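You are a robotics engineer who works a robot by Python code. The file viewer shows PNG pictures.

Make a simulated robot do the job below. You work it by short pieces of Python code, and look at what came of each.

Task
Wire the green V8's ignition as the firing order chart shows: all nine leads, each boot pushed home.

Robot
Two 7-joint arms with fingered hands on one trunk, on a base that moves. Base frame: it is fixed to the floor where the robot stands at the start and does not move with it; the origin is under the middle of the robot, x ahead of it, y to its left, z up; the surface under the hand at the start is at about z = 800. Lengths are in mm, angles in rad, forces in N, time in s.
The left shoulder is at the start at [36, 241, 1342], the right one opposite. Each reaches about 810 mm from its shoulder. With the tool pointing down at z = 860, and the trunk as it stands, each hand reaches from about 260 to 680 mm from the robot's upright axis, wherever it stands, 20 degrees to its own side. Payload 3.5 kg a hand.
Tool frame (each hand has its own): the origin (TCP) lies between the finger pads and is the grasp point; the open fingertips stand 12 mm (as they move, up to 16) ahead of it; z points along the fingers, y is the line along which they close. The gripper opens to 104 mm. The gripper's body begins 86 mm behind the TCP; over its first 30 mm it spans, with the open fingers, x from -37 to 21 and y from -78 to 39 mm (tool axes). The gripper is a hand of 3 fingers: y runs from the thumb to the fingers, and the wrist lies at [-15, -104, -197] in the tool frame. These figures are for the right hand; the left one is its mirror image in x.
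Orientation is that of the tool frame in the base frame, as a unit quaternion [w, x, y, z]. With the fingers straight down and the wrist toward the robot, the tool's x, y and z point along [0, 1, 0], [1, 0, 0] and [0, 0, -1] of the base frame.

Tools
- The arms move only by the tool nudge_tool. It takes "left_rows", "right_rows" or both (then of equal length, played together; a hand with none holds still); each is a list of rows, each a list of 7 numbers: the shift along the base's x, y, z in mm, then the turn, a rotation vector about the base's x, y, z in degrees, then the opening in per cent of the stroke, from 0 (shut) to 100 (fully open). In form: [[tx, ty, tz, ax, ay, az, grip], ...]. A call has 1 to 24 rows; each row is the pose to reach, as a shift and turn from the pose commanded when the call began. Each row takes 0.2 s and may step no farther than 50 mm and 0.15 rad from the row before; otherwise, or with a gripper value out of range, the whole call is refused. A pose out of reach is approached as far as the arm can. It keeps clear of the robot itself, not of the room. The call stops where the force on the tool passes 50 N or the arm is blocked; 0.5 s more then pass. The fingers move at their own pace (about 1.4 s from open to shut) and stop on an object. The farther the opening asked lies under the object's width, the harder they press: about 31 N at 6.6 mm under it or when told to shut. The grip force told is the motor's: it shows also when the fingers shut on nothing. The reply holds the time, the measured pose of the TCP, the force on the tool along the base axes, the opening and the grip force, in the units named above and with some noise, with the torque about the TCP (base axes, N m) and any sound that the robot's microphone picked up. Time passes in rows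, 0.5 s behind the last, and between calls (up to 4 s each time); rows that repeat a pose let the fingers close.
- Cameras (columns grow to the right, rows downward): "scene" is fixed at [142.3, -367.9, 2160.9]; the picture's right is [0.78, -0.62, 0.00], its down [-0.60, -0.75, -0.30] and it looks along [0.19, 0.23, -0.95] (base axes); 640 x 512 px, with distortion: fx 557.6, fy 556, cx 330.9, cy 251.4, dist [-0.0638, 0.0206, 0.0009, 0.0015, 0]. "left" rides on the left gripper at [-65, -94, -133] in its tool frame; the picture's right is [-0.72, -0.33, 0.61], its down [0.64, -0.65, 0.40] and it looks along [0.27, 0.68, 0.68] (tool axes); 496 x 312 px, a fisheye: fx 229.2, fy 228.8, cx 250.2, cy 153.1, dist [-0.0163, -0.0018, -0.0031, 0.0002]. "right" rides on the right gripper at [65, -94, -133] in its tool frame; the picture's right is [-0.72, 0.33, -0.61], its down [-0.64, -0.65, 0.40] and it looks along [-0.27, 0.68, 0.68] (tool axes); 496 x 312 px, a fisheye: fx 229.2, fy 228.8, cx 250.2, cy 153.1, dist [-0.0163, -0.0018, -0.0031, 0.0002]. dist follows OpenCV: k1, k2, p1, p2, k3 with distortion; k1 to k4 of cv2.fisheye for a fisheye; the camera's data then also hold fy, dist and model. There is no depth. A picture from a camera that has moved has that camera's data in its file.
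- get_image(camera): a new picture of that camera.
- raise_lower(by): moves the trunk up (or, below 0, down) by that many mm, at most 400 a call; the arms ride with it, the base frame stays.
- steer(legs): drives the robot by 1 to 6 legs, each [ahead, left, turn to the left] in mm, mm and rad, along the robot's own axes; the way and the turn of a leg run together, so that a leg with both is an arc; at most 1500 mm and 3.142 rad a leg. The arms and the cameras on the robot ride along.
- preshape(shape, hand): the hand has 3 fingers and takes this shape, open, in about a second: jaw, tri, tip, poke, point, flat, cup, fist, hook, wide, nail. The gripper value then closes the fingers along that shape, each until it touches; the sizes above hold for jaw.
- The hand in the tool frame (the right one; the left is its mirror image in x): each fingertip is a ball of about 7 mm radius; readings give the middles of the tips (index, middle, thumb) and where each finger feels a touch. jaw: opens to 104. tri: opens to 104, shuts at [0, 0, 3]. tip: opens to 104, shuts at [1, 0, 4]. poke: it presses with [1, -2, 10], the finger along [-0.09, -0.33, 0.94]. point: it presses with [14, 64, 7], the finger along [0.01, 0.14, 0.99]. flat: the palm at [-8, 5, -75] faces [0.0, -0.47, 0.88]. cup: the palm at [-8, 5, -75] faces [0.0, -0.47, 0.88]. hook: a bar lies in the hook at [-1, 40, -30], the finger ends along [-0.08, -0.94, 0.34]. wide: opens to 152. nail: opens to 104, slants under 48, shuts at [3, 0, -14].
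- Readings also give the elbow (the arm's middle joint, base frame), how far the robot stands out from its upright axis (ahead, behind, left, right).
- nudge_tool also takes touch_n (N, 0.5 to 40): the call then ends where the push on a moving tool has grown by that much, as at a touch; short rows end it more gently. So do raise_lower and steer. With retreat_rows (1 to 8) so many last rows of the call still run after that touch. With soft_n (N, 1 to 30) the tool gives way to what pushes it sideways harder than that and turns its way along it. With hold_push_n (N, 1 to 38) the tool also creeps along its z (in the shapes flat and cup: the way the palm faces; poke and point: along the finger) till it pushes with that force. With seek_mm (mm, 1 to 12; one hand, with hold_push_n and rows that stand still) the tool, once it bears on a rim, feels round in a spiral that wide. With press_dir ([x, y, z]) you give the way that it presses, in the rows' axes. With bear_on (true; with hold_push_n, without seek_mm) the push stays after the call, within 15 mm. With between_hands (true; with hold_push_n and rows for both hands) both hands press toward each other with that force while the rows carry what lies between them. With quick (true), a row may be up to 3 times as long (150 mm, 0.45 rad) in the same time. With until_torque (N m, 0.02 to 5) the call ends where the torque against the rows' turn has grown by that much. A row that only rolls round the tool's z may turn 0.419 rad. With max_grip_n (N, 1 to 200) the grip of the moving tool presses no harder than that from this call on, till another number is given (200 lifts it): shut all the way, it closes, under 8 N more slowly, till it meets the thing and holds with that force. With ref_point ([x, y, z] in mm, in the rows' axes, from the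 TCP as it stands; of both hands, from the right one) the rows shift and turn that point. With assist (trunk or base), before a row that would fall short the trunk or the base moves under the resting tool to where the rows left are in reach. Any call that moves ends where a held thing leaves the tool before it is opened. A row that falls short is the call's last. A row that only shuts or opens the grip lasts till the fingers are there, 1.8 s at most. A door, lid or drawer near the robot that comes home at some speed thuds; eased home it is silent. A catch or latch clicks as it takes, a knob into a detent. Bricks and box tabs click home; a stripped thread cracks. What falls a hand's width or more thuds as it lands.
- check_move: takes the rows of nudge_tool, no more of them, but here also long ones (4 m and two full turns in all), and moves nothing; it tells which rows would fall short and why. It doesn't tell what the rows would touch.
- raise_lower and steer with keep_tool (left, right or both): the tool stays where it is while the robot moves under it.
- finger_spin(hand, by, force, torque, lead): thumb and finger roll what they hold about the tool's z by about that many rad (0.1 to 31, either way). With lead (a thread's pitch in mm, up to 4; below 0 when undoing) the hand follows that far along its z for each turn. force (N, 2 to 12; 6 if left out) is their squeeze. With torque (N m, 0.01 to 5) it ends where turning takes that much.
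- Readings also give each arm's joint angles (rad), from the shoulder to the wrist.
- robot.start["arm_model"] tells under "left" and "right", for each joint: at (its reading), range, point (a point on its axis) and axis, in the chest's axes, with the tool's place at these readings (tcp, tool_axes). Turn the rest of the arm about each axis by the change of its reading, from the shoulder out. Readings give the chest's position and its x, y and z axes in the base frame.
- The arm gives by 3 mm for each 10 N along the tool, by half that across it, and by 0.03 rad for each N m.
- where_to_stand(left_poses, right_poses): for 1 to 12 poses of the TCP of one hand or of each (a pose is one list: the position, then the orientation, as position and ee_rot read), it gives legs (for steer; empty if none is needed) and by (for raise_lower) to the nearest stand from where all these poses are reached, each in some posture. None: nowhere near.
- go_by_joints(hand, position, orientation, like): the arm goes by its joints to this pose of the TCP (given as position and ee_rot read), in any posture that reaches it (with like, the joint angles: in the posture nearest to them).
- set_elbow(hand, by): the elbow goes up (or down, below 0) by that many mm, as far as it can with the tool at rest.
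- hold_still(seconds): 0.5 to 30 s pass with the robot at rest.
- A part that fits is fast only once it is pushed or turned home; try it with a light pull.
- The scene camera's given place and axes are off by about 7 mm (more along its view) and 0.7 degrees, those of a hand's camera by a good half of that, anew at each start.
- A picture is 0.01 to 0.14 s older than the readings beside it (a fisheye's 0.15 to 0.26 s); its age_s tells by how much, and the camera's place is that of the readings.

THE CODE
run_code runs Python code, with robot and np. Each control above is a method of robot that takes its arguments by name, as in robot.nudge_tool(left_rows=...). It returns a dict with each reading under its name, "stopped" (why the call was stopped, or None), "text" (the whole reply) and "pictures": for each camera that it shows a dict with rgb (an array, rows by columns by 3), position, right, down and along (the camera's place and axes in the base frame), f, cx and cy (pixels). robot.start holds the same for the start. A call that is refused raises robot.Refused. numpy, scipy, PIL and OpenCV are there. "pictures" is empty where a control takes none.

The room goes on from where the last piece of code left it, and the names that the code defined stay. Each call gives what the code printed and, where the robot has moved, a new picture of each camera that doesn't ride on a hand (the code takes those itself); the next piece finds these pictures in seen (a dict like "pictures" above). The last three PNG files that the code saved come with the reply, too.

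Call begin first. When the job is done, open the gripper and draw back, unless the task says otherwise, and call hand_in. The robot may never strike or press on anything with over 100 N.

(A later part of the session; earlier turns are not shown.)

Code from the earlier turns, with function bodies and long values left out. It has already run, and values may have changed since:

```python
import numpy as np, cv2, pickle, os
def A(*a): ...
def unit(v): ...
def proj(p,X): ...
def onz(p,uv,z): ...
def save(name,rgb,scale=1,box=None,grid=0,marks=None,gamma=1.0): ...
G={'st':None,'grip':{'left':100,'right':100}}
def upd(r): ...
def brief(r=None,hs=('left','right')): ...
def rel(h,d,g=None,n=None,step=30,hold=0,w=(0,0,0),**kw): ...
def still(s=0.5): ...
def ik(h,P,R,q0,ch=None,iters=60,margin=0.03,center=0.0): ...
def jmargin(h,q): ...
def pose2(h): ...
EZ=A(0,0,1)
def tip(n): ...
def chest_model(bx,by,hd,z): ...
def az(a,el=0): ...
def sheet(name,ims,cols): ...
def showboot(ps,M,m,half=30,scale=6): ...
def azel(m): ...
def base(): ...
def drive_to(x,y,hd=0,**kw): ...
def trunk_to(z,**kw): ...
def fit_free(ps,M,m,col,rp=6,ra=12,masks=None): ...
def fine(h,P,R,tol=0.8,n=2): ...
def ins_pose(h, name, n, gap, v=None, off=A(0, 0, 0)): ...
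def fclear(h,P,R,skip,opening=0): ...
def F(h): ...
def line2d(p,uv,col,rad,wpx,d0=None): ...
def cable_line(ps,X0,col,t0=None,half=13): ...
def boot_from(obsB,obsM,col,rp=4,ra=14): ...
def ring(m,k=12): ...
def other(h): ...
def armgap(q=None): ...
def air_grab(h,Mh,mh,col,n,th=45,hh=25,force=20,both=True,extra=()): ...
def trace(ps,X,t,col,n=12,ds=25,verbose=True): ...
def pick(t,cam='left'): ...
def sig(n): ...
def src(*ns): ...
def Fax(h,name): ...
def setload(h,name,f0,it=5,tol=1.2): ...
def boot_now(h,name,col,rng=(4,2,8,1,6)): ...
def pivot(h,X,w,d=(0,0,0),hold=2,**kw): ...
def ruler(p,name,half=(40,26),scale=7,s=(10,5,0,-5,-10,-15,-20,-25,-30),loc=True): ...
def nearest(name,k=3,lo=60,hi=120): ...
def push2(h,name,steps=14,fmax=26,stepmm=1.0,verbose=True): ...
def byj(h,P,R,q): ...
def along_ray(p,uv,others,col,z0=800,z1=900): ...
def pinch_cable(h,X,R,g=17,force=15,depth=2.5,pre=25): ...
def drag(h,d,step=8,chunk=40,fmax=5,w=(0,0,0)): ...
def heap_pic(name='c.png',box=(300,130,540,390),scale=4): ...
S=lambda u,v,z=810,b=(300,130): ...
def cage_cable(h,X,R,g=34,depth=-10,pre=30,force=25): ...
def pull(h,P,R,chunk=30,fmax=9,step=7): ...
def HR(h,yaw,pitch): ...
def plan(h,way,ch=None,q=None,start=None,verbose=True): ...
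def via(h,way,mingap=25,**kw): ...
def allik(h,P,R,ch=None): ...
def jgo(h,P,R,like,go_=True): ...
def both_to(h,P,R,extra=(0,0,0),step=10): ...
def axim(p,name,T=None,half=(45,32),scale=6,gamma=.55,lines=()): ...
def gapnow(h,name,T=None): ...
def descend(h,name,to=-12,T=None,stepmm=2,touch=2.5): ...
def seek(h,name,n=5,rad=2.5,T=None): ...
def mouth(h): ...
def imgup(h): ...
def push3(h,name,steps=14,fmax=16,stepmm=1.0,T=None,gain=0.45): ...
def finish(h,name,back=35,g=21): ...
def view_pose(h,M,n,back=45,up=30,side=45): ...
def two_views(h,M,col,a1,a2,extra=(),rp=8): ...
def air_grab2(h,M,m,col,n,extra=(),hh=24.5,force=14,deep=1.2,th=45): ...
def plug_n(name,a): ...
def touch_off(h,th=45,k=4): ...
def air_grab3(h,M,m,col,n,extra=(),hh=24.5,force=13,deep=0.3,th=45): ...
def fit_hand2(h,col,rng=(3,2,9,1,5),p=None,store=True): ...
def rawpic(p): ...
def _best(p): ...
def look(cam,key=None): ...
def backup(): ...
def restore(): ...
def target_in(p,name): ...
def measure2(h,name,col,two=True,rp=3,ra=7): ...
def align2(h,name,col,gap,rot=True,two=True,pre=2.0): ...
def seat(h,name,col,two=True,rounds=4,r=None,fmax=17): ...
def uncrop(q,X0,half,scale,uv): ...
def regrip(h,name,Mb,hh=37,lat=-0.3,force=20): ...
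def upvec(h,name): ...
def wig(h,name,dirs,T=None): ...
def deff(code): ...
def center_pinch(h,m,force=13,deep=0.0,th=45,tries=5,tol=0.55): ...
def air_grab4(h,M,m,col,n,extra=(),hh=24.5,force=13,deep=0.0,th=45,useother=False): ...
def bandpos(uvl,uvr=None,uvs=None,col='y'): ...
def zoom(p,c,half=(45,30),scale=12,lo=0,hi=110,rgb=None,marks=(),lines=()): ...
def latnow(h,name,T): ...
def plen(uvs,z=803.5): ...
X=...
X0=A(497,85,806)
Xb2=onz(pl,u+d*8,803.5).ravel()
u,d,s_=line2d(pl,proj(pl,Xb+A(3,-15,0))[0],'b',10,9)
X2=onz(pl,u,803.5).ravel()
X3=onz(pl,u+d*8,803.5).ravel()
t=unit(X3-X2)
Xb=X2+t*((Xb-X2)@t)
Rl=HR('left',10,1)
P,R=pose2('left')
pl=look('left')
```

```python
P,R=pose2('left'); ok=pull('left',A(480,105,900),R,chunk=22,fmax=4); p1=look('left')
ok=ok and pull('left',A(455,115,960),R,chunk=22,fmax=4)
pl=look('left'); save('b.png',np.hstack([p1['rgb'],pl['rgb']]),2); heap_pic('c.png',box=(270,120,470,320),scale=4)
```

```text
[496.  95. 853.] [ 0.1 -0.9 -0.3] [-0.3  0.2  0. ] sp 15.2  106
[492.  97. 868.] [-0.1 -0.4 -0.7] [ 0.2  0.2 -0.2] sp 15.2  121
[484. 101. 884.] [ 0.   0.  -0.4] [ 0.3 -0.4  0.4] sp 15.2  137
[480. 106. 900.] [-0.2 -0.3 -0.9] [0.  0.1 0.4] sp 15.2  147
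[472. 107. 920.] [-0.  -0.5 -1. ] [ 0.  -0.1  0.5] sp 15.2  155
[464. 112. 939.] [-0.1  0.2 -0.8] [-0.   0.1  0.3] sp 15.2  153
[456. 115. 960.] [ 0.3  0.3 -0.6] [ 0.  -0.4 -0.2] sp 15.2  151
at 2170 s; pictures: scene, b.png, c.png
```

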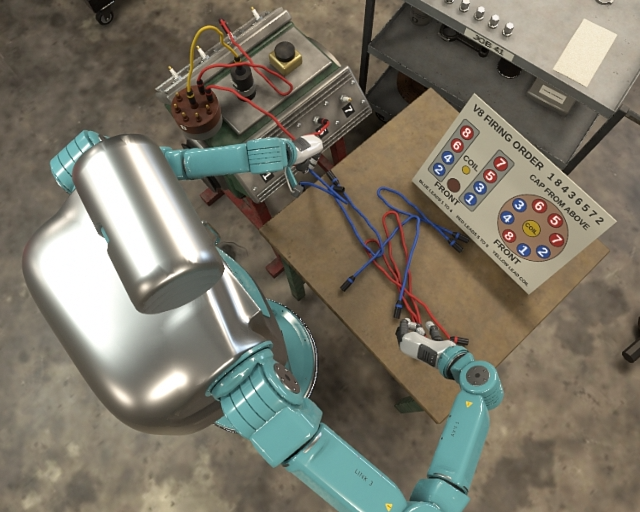

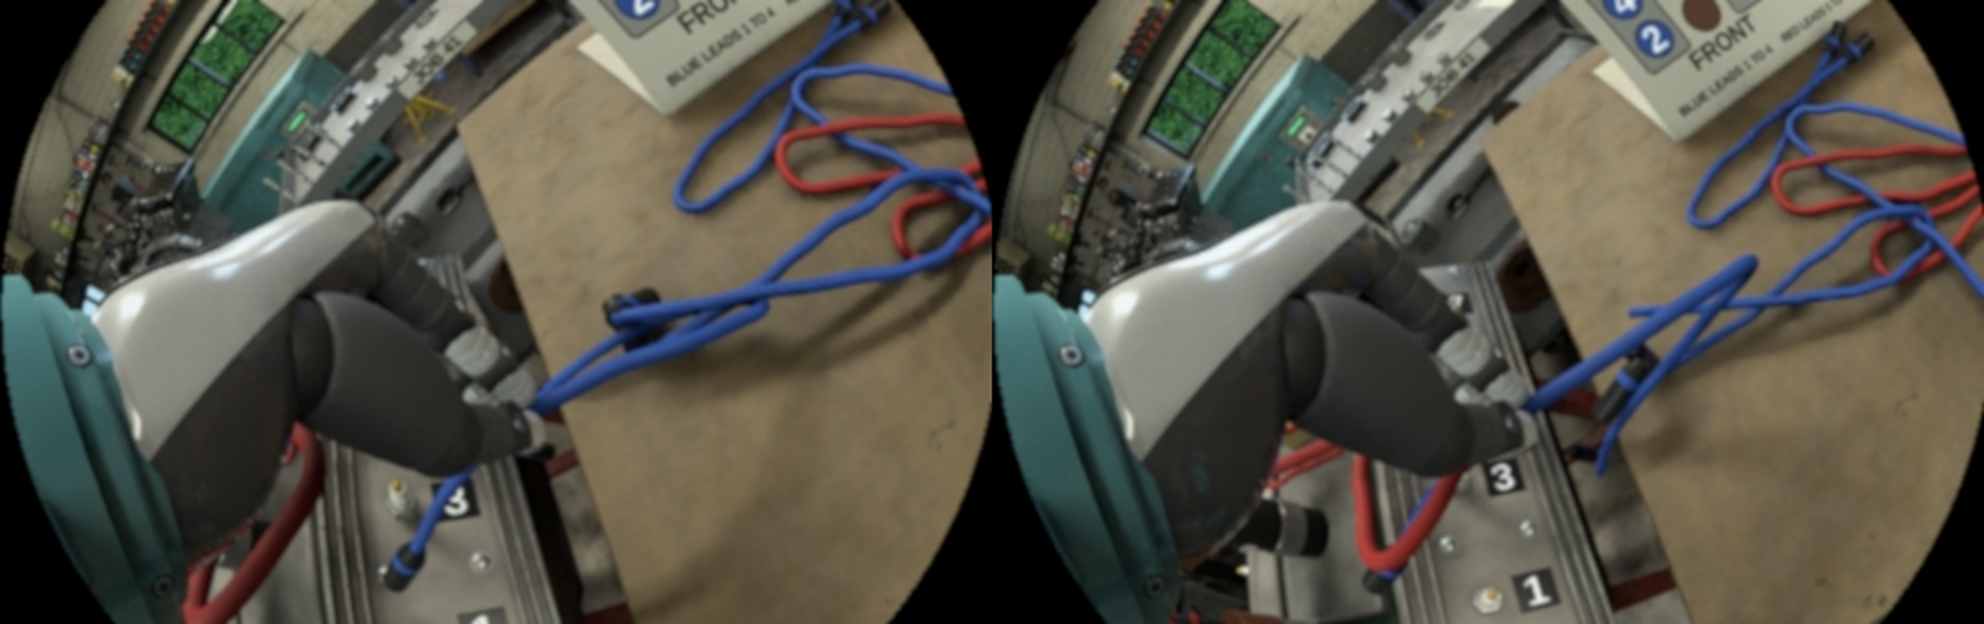

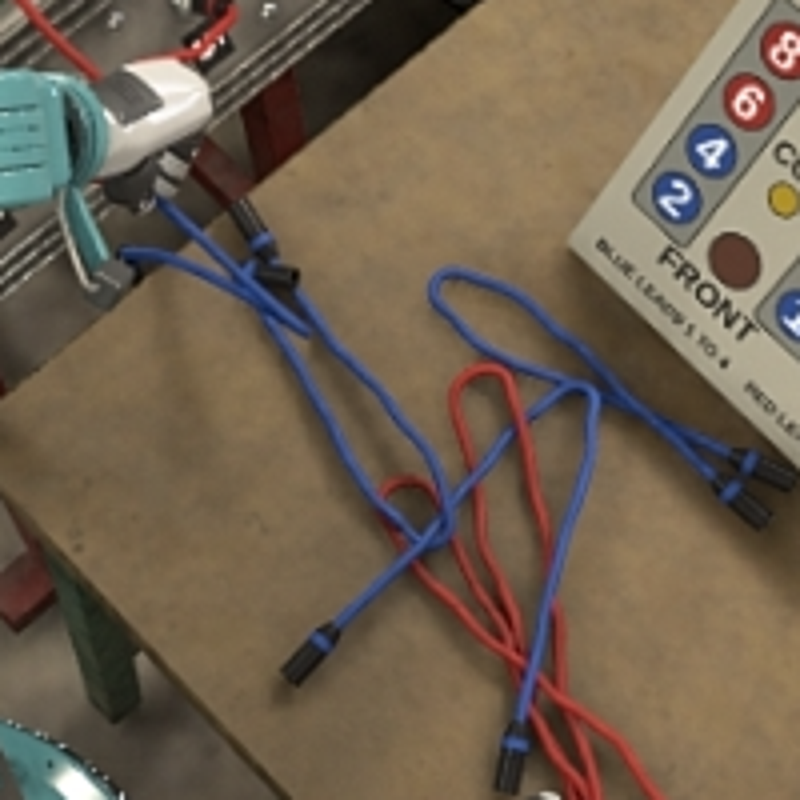

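```python
save('b.png',pl['rgb'],7,box=(260,110,410,250)); p=look('right'); save('a.png',p['rgb'],2)
```

```text
at 2171 s; pictures: b.png, a.png
```

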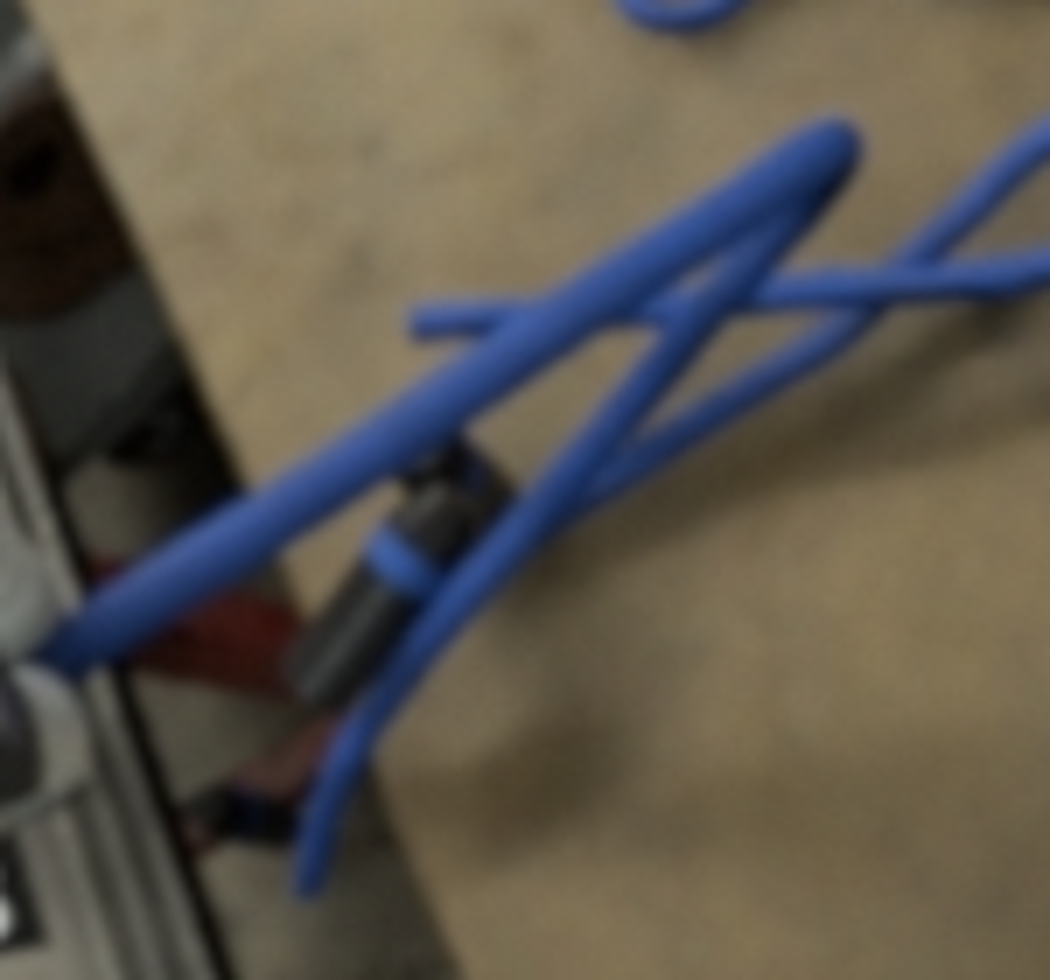

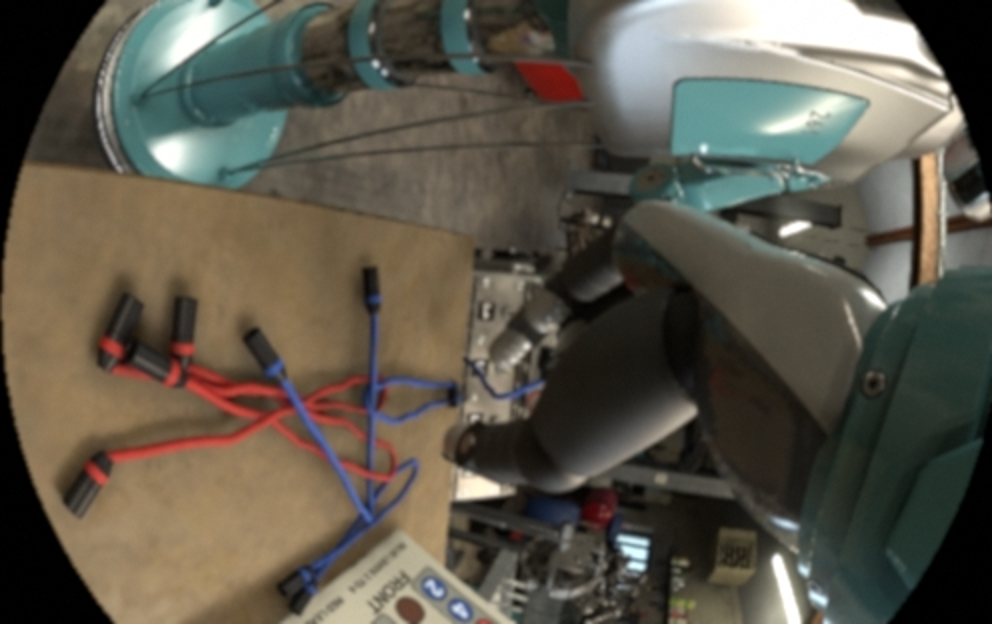

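```python
P,R=pose2('left'); ok=pull('left',A(445,30,1000),R,chunk=35,fmax=4)
trunk_to(1480)
P,R=pose2('left'); print(P)
ok=ok and pull('left',A(440,0,1230),HR('left',-15,25),chunk=35,fmax=4)
still(1.5); pl=look('left'); p=look('right'); sc=look('scene'); save('b.png',np.hstack([pl['rgb'],p['rgb']]),2); save('c.png',sc['rgb'],4,box=(260,100,460,300),grid=20); brief()
```

```text
[451.  87. 972.] [-0.3  0.1 -0.3] [0.4 0.3 0. ] sp 15.2  156
[449.  58. 987.] [-0.3  0.1 -0.4] [-0.1  0.2  0.6] sp 15.2  164
[446.  30. 998.] [ 0.   0.4 -0.7] [-0.  -0.4  0. ] sp 15.2  175
[ 445.27   30.58 1149.34]
[ 443.   22. 1177.] [ 0.  -0.2 -0.8] [-0.  -0.2 -0.2] sp 14.3  284
[ 442.   10. 1203.] [-0.  -0.2 -1. ] [-0.5  0.2  0.5] sp 14.3  260
[ 439.   -1. 1229.] [-0.2 -0.3 -0.6] [ 0.4  0.4 -0.1] sp 14.3  254
L [ 439.3   -1.8 1228.7] F [0.1, -0.1, -0.3] T [-0.03, -0.01, 0.02] w 0.0 gf 15.8 q [0.347, 0.304, -0.855, 2.334, -0.204, -1.459, 0.684]
R [ 398.6 -330.9 1159.3] F [-0.2, -0.2, 0.0] T [0.01, -0.02, 0.0] w 31.7 gf 0.0 q [0.368, 1.283, -0.681, 1.775, -0.939, 1.115, 0.625]
  t 2186.2 stopped None base [35.3, -47.4, 0.008] chest [37.4, -42.6, 1479.2] {'left_mean force': [-0.07, 0.16, -0.6], 'right_mean force': [0.04, -0.11, 0.24]}
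at 2188 s; pictures: scene, b.png, c.png
```

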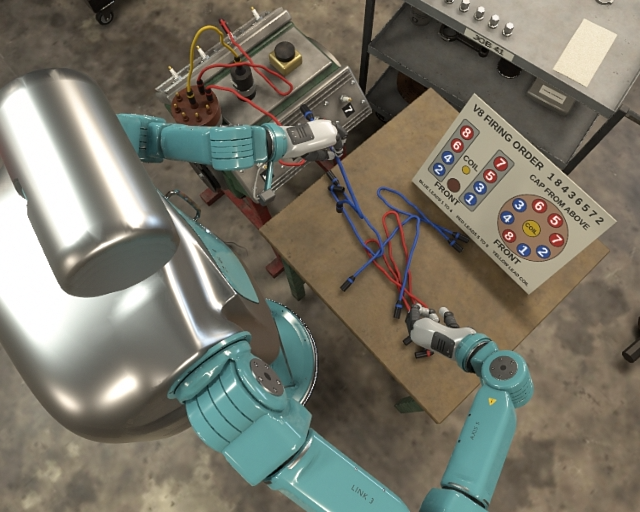

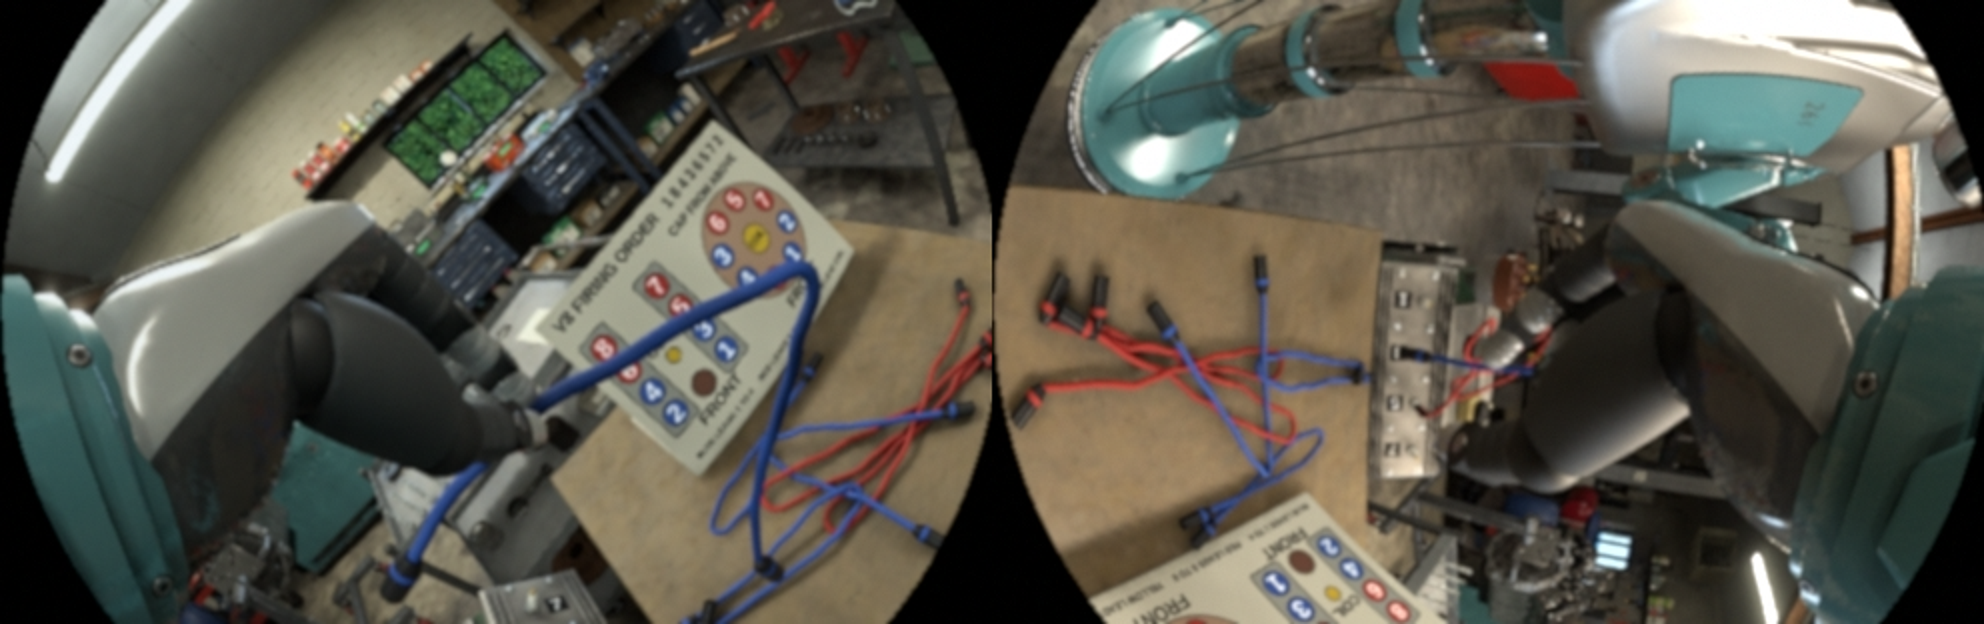

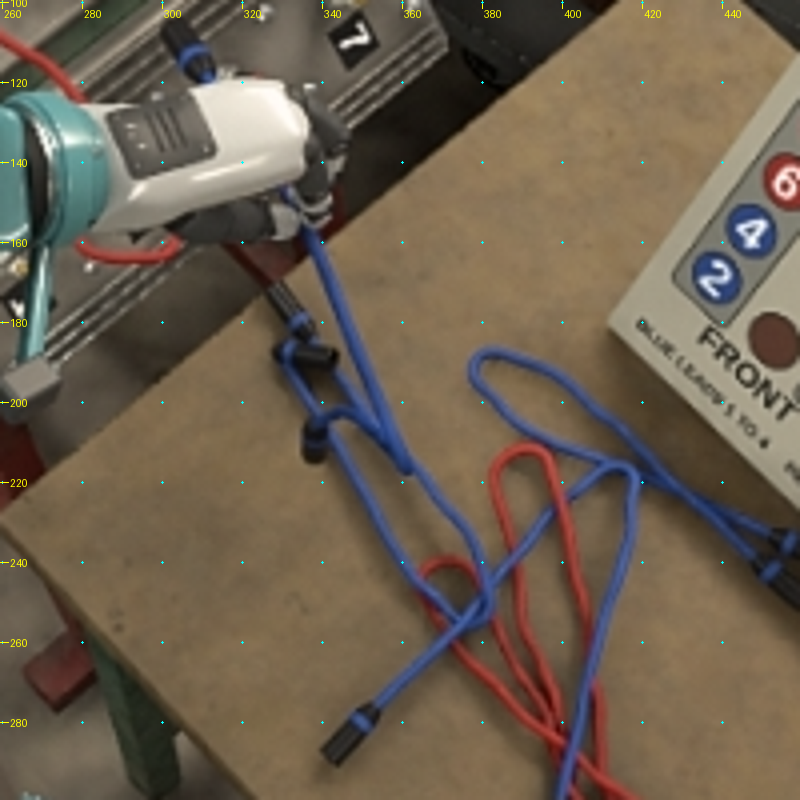

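```python
B,e=bandpos((384,283),((1417-992)/2,177),(338,207),col='b'); print(B,e)
Mb,mb,scr=fit_free([p,pl,sc],B-EZ*30,-EZ,'b',rp=7,ra=20)[:3]; print(Mb,azel(mb),scr)
sheet('a.png',showboot([pl,p,sc],Mb,mb,half=20,scale=10),3)
qr=A(*G['st']['right_joint angles'])
for a in (150,165,180,195):
    P,R=ins_pose('right','c3',az(a),-17,v=A(24,-1,43,-1,0)); o=[]
    for bx,by in ((-80,520),(-80,650),(-140,600)):
        ch=chest_model(bx,by,0,1470); q,e1,e2=ik('right',P,R,qr,ch,iters=80,center=0.05); o.append((round(e1),round(float(jmargin('right',q).min()),2),q.round(1).tolist()))
    print(a,fclear('right',P,R,'c3',opening=5),o)
```

```text
[448.63 -14.3  967.65] [[-1.5   0.64]
 [ 0.6   0.14]
 [ 1.02  2.69]]
[446.68 -10.55 939.63] (47.7, -82.2) 24.27218382055572
150 (2.9, 'c0') [(9, 0.03, [-0.2, -0.4, -0.1, 1.6, -2.8, 0.5, 1.4]), (0, 0.04, [-0.2, -0.2, 0.0, 1.7, -2.8, 0.7, 1.5]), (3, 0.03, [0.0, -0.4, 0.2, 1.5, -2.8, 0.6, 1.3])]
165 (-2.5, 'c0') [(0, 0.03, [-0.1, -0.4, -0.1, 1.6, -2.8, 0.7, 1.3]), (0, 0.34, [-0.1, 0.3, -0.3, 1.7, -2.5, 0.6, 1.6]), (0, 0.23, [0.1, 0.2, -0.4, 1.5, -2.6, 0.6, 1.7])]
180 (-9.4, 'c0') [(0, 0.31, [0.1, 0.2, -0.6, 1.6, -2.6, 0.6, 1.7]), (0, 0.78, [0.2, 0.7, -0.8, 1.6, -2.1, 0.4, 1.6]), (0, 0.75, [0.4, 0.5, -0.9, 1.4, -2.1, 0.4, 1.7])]
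195 (-16.9, 'c0') [(0, 0.82, [0.4, 0.5, -1.1, 1.5, -2.0, 0.4, 1.6]), (0, 1.01, [0.4, 0.8, -1.0, 1.5, -1.4, 0.5, 1.0]), (0, 0.96, [0.5, 0.6, -1.0, 1.3, -1.5, 0.5, 1.0])]
at 2188 s; pictures: a.png
```

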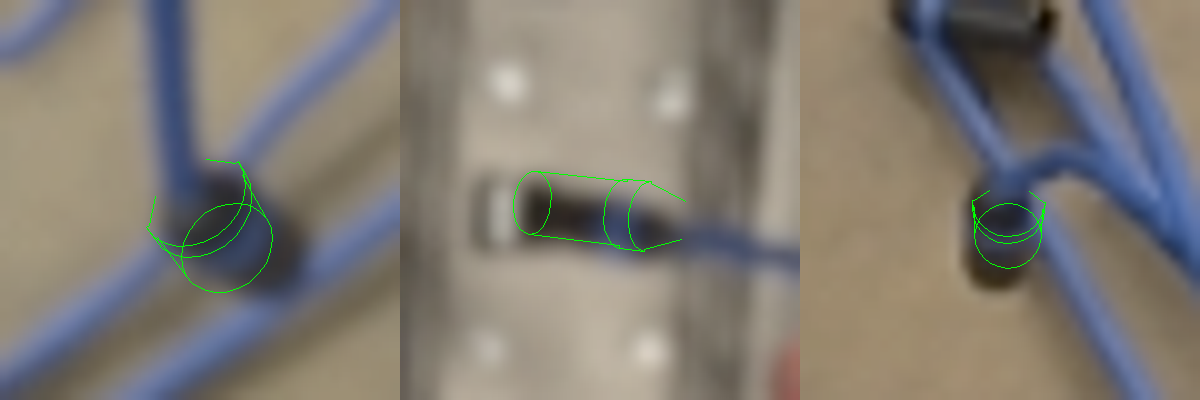

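```python
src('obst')
for a in (110,125,135,145):
    P,R=ins_pose('right','c3',az(a),-17,v=A(24,-1,43,-1,0)); P2,R2=ins_pose('right','c3',az(a),-17,v=A(36,-1,43,-1,0))
    print(a,fclear('right',P,R,'c3',opening=5),fclear('right',P2,R2,'c3',opening=5))
    for bx,by in ((-120,600),(-100,750),(-40,820)):
        ch=chest_model(bx,by,0,1470); print('    ',bx,by,[(q.round(1).tolist(),m_,c_) for q,m_,c_,g_ in allik('right',P,R,ch)[:2]])
```

```text
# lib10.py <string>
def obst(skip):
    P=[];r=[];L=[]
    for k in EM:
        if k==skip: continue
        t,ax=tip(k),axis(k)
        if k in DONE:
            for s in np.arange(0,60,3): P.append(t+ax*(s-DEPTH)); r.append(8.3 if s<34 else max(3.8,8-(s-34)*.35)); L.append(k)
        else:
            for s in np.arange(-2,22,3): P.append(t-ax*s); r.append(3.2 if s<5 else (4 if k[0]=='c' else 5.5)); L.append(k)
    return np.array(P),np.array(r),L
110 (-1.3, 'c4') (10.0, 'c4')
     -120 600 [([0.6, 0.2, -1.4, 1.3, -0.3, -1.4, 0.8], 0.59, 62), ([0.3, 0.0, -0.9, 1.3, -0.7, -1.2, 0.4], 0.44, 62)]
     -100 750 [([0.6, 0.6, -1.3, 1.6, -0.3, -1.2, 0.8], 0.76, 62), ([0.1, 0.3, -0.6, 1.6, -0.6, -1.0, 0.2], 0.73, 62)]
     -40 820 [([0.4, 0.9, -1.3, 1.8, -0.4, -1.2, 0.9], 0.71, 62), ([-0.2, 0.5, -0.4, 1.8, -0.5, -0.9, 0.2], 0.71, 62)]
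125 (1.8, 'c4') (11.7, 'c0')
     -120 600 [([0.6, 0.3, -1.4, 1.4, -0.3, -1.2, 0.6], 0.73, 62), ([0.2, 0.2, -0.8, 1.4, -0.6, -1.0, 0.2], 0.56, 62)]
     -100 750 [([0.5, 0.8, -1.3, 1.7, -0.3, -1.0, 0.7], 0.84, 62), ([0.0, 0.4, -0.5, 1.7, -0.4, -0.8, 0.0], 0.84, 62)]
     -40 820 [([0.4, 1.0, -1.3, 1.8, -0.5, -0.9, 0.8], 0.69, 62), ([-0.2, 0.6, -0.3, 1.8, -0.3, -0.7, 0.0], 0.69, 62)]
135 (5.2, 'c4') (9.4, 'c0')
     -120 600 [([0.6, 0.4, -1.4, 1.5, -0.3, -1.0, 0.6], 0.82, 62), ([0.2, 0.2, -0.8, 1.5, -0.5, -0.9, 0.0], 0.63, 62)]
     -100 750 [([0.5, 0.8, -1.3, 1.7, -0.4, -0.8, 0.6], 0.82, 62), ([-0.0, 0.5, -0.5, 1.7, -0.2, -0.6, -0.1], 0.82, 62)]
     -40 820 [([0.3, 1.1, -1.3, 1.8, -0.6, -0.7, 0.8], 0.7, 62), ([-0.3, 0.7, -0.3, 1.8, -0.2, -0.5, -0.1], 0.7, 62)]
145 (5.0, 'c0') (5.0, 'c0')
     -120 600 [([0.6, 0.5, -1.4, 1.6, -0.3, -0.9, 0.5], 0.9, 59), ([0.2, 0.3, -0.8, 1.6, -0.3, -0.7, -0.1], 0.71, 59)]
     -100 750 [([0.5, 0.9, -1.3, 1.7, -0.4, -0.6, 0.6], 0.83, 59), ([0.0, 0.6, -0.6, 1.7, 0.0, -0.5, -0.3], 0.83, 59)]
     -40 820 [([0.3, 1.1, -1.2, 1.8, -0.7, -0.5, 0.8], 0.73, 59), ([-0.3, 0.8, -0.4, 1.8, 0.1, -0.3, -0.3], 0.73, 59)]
at 2188 s; pictures: none, as the robot has not moved
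```

```python
P,R=pose2('left'); ok=pull('left',A(445,-20,1290),HR('left',-50,28),chunk=20,fmax=4)
r=upd(robot.steer(legs=[[-45.,165.,0.]],keep_tool='left')); print(r['stopped']); still(1.0); brief()
pl=look('left'); p=look('right'); sc=look('scene'); save('b.png',np.hstack([pl['rgb'],p['rgb']]),2)
Pv,Rv=view_pose('right',A(447,-25,1000),az(150),back=85,up=30); print(Pv)
jgo('right',Pv,Rv,(0.4,0.7,-1.1,1.8,-0.3,-0.8,0.4),go_=False)
```

```text
[ 440.   -5. 1244.] [-0.4 -0.7 -0.9] [-0.4 -0.1 -0.3] sp 14.3  248
[ 442.   -8. 1258.] [-0.1 -0.1 -0.6] [-0.1 -0.1  0.3] sp 14.3  248
[ 444.  -16. 1273.] [-0.8 -0.1 -0.5] [-0.2 -0.  -0.2] sp 14.3  256
[ 445.  -20. 1289.] [-0.5 -0.4 -0.2] [-0.1 -0.1 -0. ] sp 14.0  267
None
L [ 445.2  -20.5 1289.9] F [0.4, 0.3, -0.3] T [0.01, -0.02, -0.01] w 0.0 gf 14.5 q [0.799, 0.044, -0.932, 1.794, 0.408, -1.068, 0.342]
R [ 350.4 -165.3 1159.8] F [-0.2, 0.5, -0.1] T [-0.02, 0.02, 0.0] w 31.7 gf 0.0 q [0.368, 1.281, -0.682, 1.775, -0.939, 1.115, 0.623]
  t 2201.5 stopped None base [-14.0, 119.5, 0.007] chest [-9.2, 121.1, 1480.4] {'left_mean force': [-0.04, -0.01, -0.35], 'right_mean force': [0.09, 0.09, -0.31]}
[ 348.74  -20.23 1057.47]
right joint path clear 293 armgap 142 tcp box [ 349. -165. 1057.] [ 427.  -20. 1160.]
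at 2201 s; pictures: scene, b.png
```

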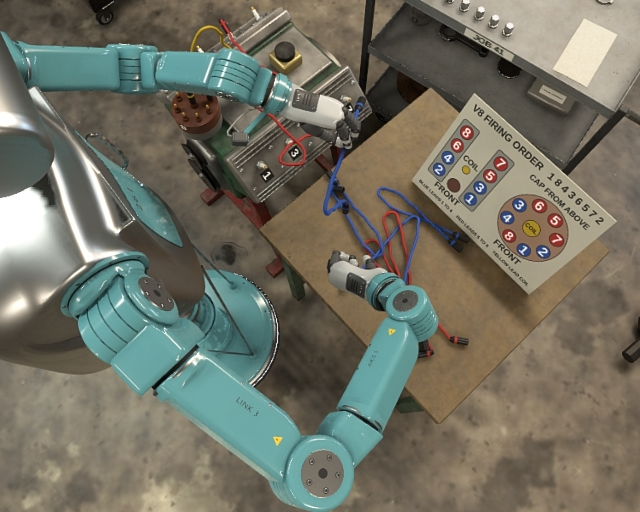

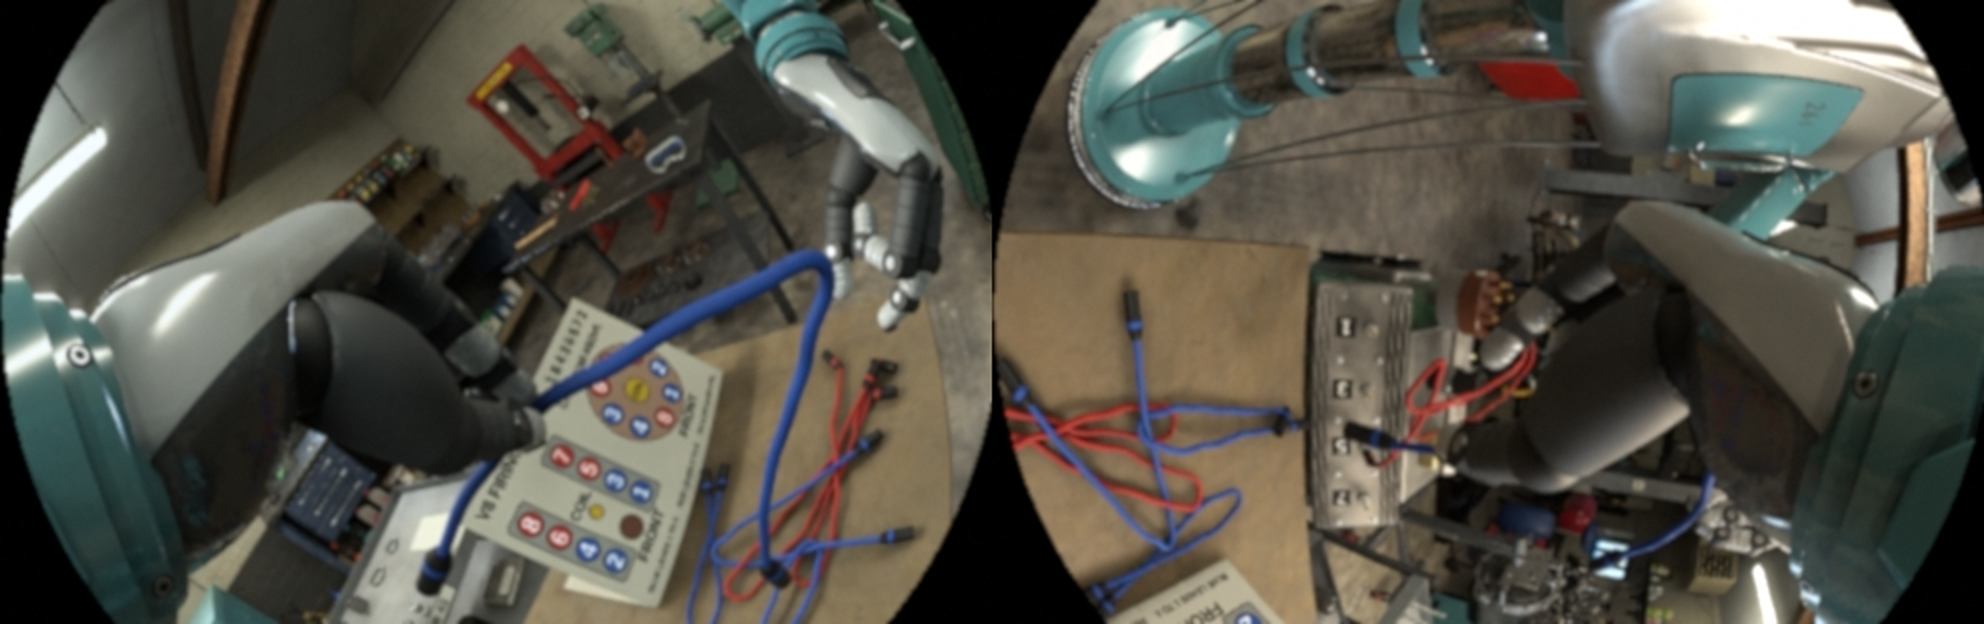

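```python
sc=look('scene'); B,e=bandpos((387,287),((1378-992)/2,219),None,col='b'); print(B,e)
Mb,mb,scr=fit_free([p,pl],B-EZ*30,-EZ,'b',rp=7,ra=15)[:3]; print(Mb,azel(mb),scr)
P,R=pose2('right'); via('right',[(A(350,-270,1080),R)])
Pv,Rv=view_pose('right',Mb,az(160),back=85,up=30)
jgo('right',A(370,-230,1060),Rv,(0.2,0.9,-0.9,1.9,-0.3,-0.6,0.4)); brief(hs=('right',))
plan('right',[(A(330,-120,1040),Rv),(Pv,Rv)])
```

```text
[ 434.86  -45.93 1038.71] [[-0.52 -0.22]
 [-0.09 -0.53]]
[ 438.11  -38.41 1007.16] (48.2, -89.6) 32.29483528546625
right path: margin 0.66 clear 316 armgap 252 [ 0.4  1.2 -0.7  1.3 -0.9  1.3  0.2]
right joint path clear 294 armgap 265 tcp box [ 350. -271. 1060.] [ 393. -226. 1082.]
[-0.091, 1.306, -0.719, 1.946, -0.588, -0.175, 0.599]
R [ 370.1 -229.  1059.2] F [-0.4, -1.2, 0.1] T [0.01, -0.02, 0.0] w 31.7 gf 0.0 q [-0.091, 1.306, -0.719, 1.946, -0.588, -0.175, 0.599]
  t 2205.9 stopped None base [-13.9, 119.5, 0.007] chest [-8.5, 119.9, 1478.4] {}
right path: margin 0.31 clear 280 armgap 166 [ 0.2  0.9 -1.1  2.2 -0.3 -0.8  0.1]
at 2206 s; pictures: scene
```

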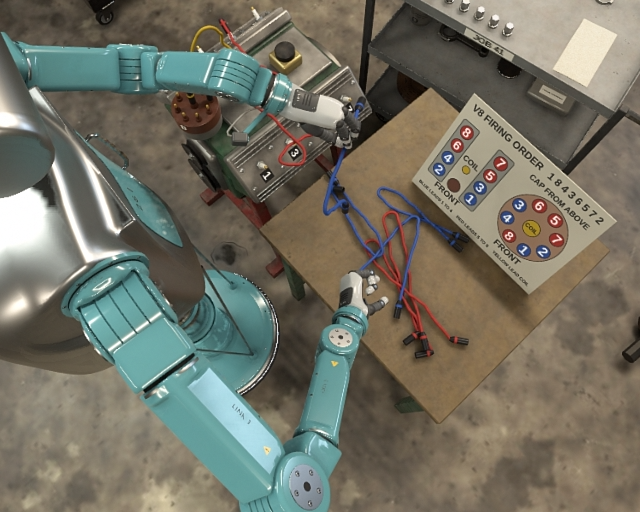

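```python
via('right',[(A(330,-120,1040),Rv),(Pv,Rv)]); still(0.7); p1=look('right')
P2,R2=view_pose('right',Mb,az(135),back=60,up=20); via('right',[(P2,R2)]); still(0.7); p2=look('right'); pl=look('left')
Mb,mb,scr=fit_free([p1,p2,p],Mb,mb,'b',rp=6,ra=12)[:3]; print(Mb,azel(mb),scr)
sheet('b.png',showboot([p1,p2,pl],Mb,mb,half=25,scale=8),3)
print(air_grab4('right',Mb,mb,'b',az(140),extra=[p1,p2,p],th=45)); print(F('left'),F('right'))
```

```text
right path: margin 0.31 clear 280 armgap 166 [ 0.2  0.9 -1.1  2.2 -0.3 -0.8  0.1]
right path: margin 0.36 clear 289 armgap 126 [ 0.1  0.5 -1.   2.1 -0.5 -1.2  0.2]
[ 439.09  -38.73 1007.5 ] (33.0, -88.4) 34.149170271409965
right path: margin 0.60 clear 277 armgap 124 [ 0.2  0.5 -1.   1.9 -0.4 -1.   0.2]
boot [ 439.1  -38.6 1007.4] (33.0, -88.8) score 37.7 in tool [25.1 -0.9 45.4  0.5 -0.5]
4 right w 13.0 gf 4.4 tips [[1.2, 14.6, 3.7], [-8.4, -3.5, -53.3], [0.3, -11.9, 3.1]] touch [[-0.4, 9.5, 4.1], None, [-0.3, -6.5, 3.9]]
  touch offset -0.34
8 right w 12.7 gf 2.9 tips [[-0.3, 14.5, 3.5], [-7.9, -2.1, -57.8], [0.3, -11.9, 3.1]] touch [[-1.2, 10.0, 3.7], None, [0.0, -6.1, 4.1]]
13 right w 8.9 gf 4.9 tips [[-0.3, 14.5, 3.5], [-8.1, -3.8, -58.3], [0.3, -11.9, 3.1]] touch [[-1.4, 10.2, 4.6], None, [-0.4, -5.7, 4.0]]
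  full: offset -1.11 gf 6.0
4 right w 10.4 gf 4.2 tips [[0.9, 12.4, 5.0], [-8.3, -2.9, -52.7], [0.2, -14.6, 2.7]] touch [[1.0, 7.1, 3.9], None, [0.0, -8.6, 3.6]]
  touch offset -0.20
8 right w 10.2 gf 7.9 tips [[1.2, 10.8, 4.0], [-9.1, -2.7, -56.7], [1.1, -14.5, 2.8]] touch [[0.7, 6.9, 3.9], None, [1.3, -8.7, 3.9]]
13 right w 10.2 gf 13.3 tips [[1.2, 10.8, 4.0], [-9.4, -1.6, -58.4], [1.1, -14.5, 2.8]] touch [[0.5, 7.6, 3.9], None, [1.2, -9.1, 3.3]]
  full: offset 0.79 gf 13.0
right hold [25.4 -0.8 45.8 -1.2 -2.9] gf 13.0
True
[ 0.18  0.2  -0.15] [ 0.2   0.39 -0.07]
at 2232 s; pictures: scene, b.png, a.png
```

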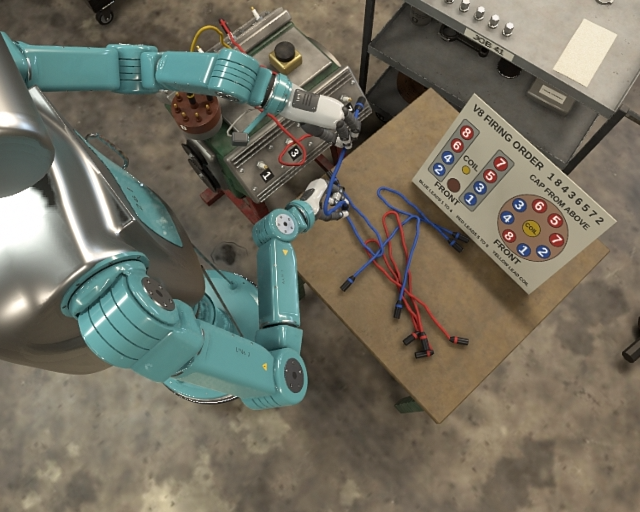

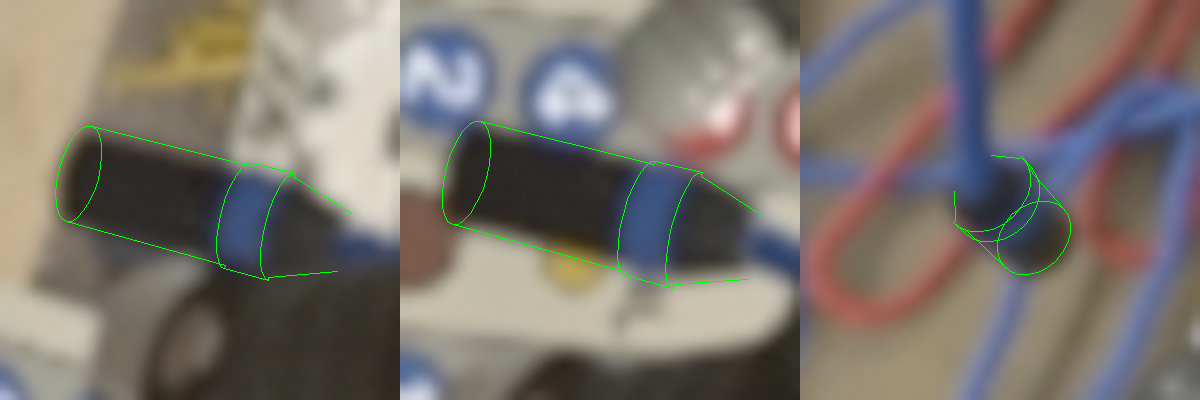

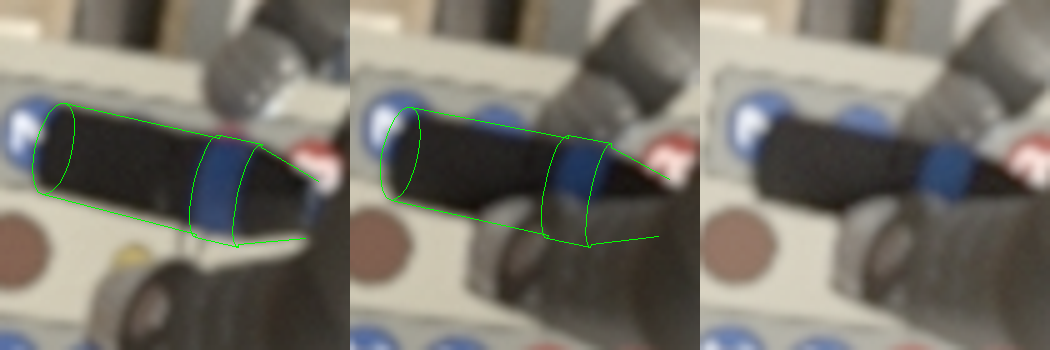

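```python
rel('right',(0,0,0),g=0,hold=1,max_grip_n=9)
trunk_to(1535)
r=upd(robot.steer(legs=[[-170.,0.,0.],[0.,515.,0.]])); print(r['stopped']); still(0.5)
P,R=pose2('right'); Pi,Ri=ins_pose('right','c3',az(138),60); b=base()
drive_to(b[0]+Pi[0]-P[0]-15,b[1]+Pi[1]-P[1]); print(pose2('right')[0].round(),Pi.round(), touch_off('right'))
P,R=ins_pose('right','c3',az(138),30); plan('right',[(P,R)]); both_to('right',P,R); fine('right',P,R)
r=measure2('right','c3','b',two=False); sheet('a.png',r['ims'],2)
pl=look('left'); p=look('right'); save('b.png',np.hstack([pl['rgb'],p['rgb']]),2); brief()
```

```text
None
[ 336.  480. 1088.] [ 350.  480. 1057.] (2.7755575615628914e-17, 15.825)
right path: margin 0.66 clear 101 armgap 190 [ 0.1  0.3 -0.7  1.5 -0.6 -0.7  0.1]
hold [24.2 -1.1 43.8 -1.2 -1.8] score 28 | lat [0.2 0.3 0. ] gap 28.6 tilt 2.1 [(6, True)]  [-0. -0.  0.]
L [ 358.8  498.8 1284.3] F [-0.1, -0.5, -0.2] T [0.02, 0.02, -0.01] w 0.0 gf 14.8 q [0.663, 0.021, -0.895, 1.66, 0.379, -0.906, 0.197]
R [ 349.2  479.3 1026.9] F [0.4, -0.6, 0.6] T [-0.01, 0.04, 0.0] w 10.1 gf 8.8 q [0.075, 0.258, -0.656, 1.508, -0.593, -0.665, 0.056]
  t 2248.2 stopped None base [-111.4, 636.8, 0.007] chest [-110.6, 638.9, 1536.1] {'left_mean force': [0.2, 0.29, -0.72], 'right_mean force': [0.0, -0.15, -0.07], 'right_touch': [[0.9, 7.3, 4.5], None, [0.1, -8.8, 3.7]]}
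at 2248 s; pictures: scene, a.png, b.png
```

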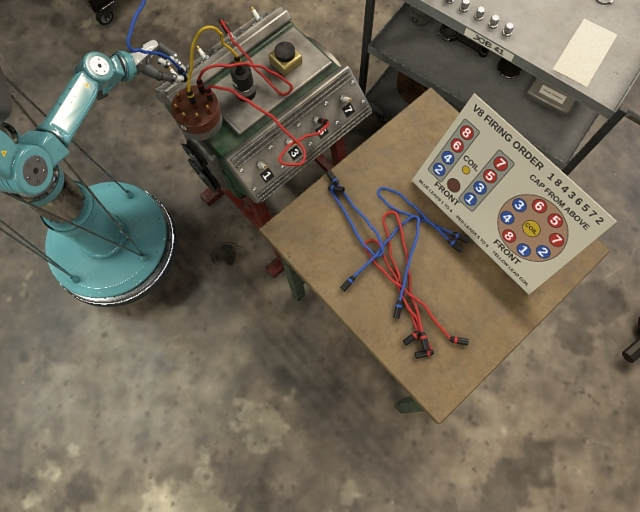

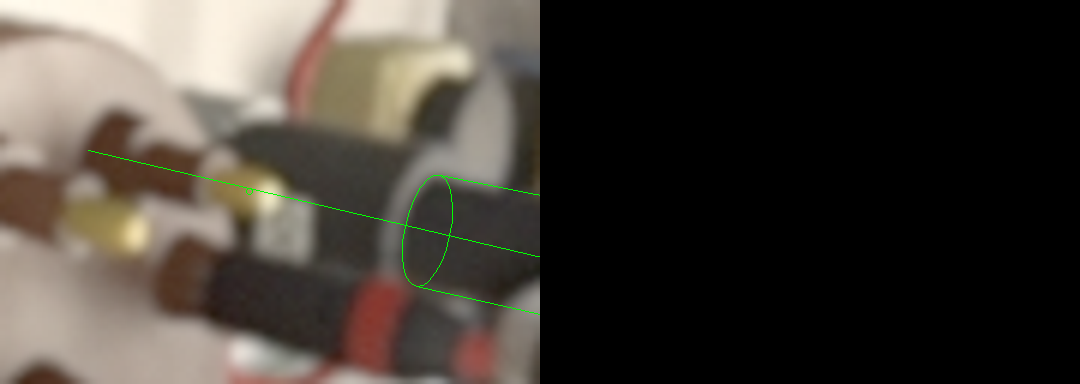

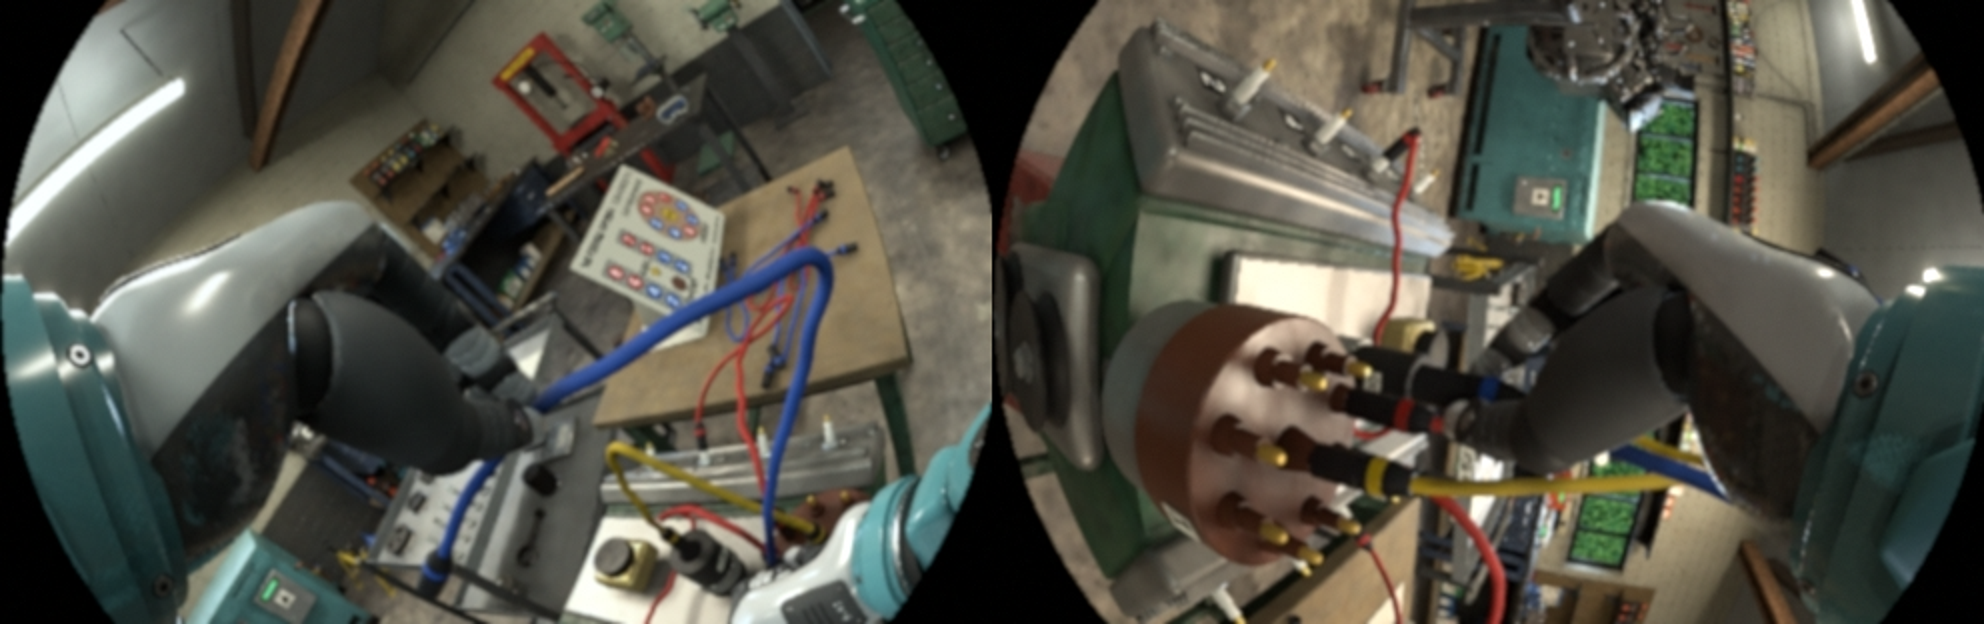

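```python
rel('right',(0,0,0),g=0,hold=1,max_grip_n=12)
T=r['T']; P,R=pose2('right'); both_to('right',P+A(0,0,-17),R)
r=align2('right','c3','b',7,rot=False,two=False); ims=r['ims']
r=measure2('right','c3','b',two=False); ims+=r['ims']; T=r['T']; print(T-tip('c3'))
rel('left',(0,0,-15))
descend('right','c3',to=-12,T=T)
r=measure2('right','c3','b',two=False); ims+=r['ims']
sheet('a.png',ims,3); print(F('left'),F('right'))
```

```text
hold [26.4 -0.9 52.5 -1.5 -5.5] score 23 | lat [-4.5  2.3  0. ] gap 10.8 tilt 7.4 [(5, True)]  [-0.  0.  0.]
hold [26.5 -0.8 54.9 -1.4 -6.3] score 23 | lat [-0.2 -0.3  0. ] gap 7.8 tilt 9.9 [(5, True)]  [ 0. -0.  0.]
[ 1.27 -1.26  0.72]
  gap -5.4 F 2.2 [-1.2 -0.4  0. ]
  gap -6.0 F 5.2 [0.4 0.7 0. ]
descend ends at gap -6.0
hold [24.8 -0.9 53.5 -1.  -6.6] score 21 | lat [0.6 1.9 0. ] gap -5.7 tilt 8.5 [(6, False)]  [ 0.  0. -0.]
[-0.07 -0.15 -0.8 ] [0.28 0.59 5.57]
at 2260 s; pictures: scene, a.png
```

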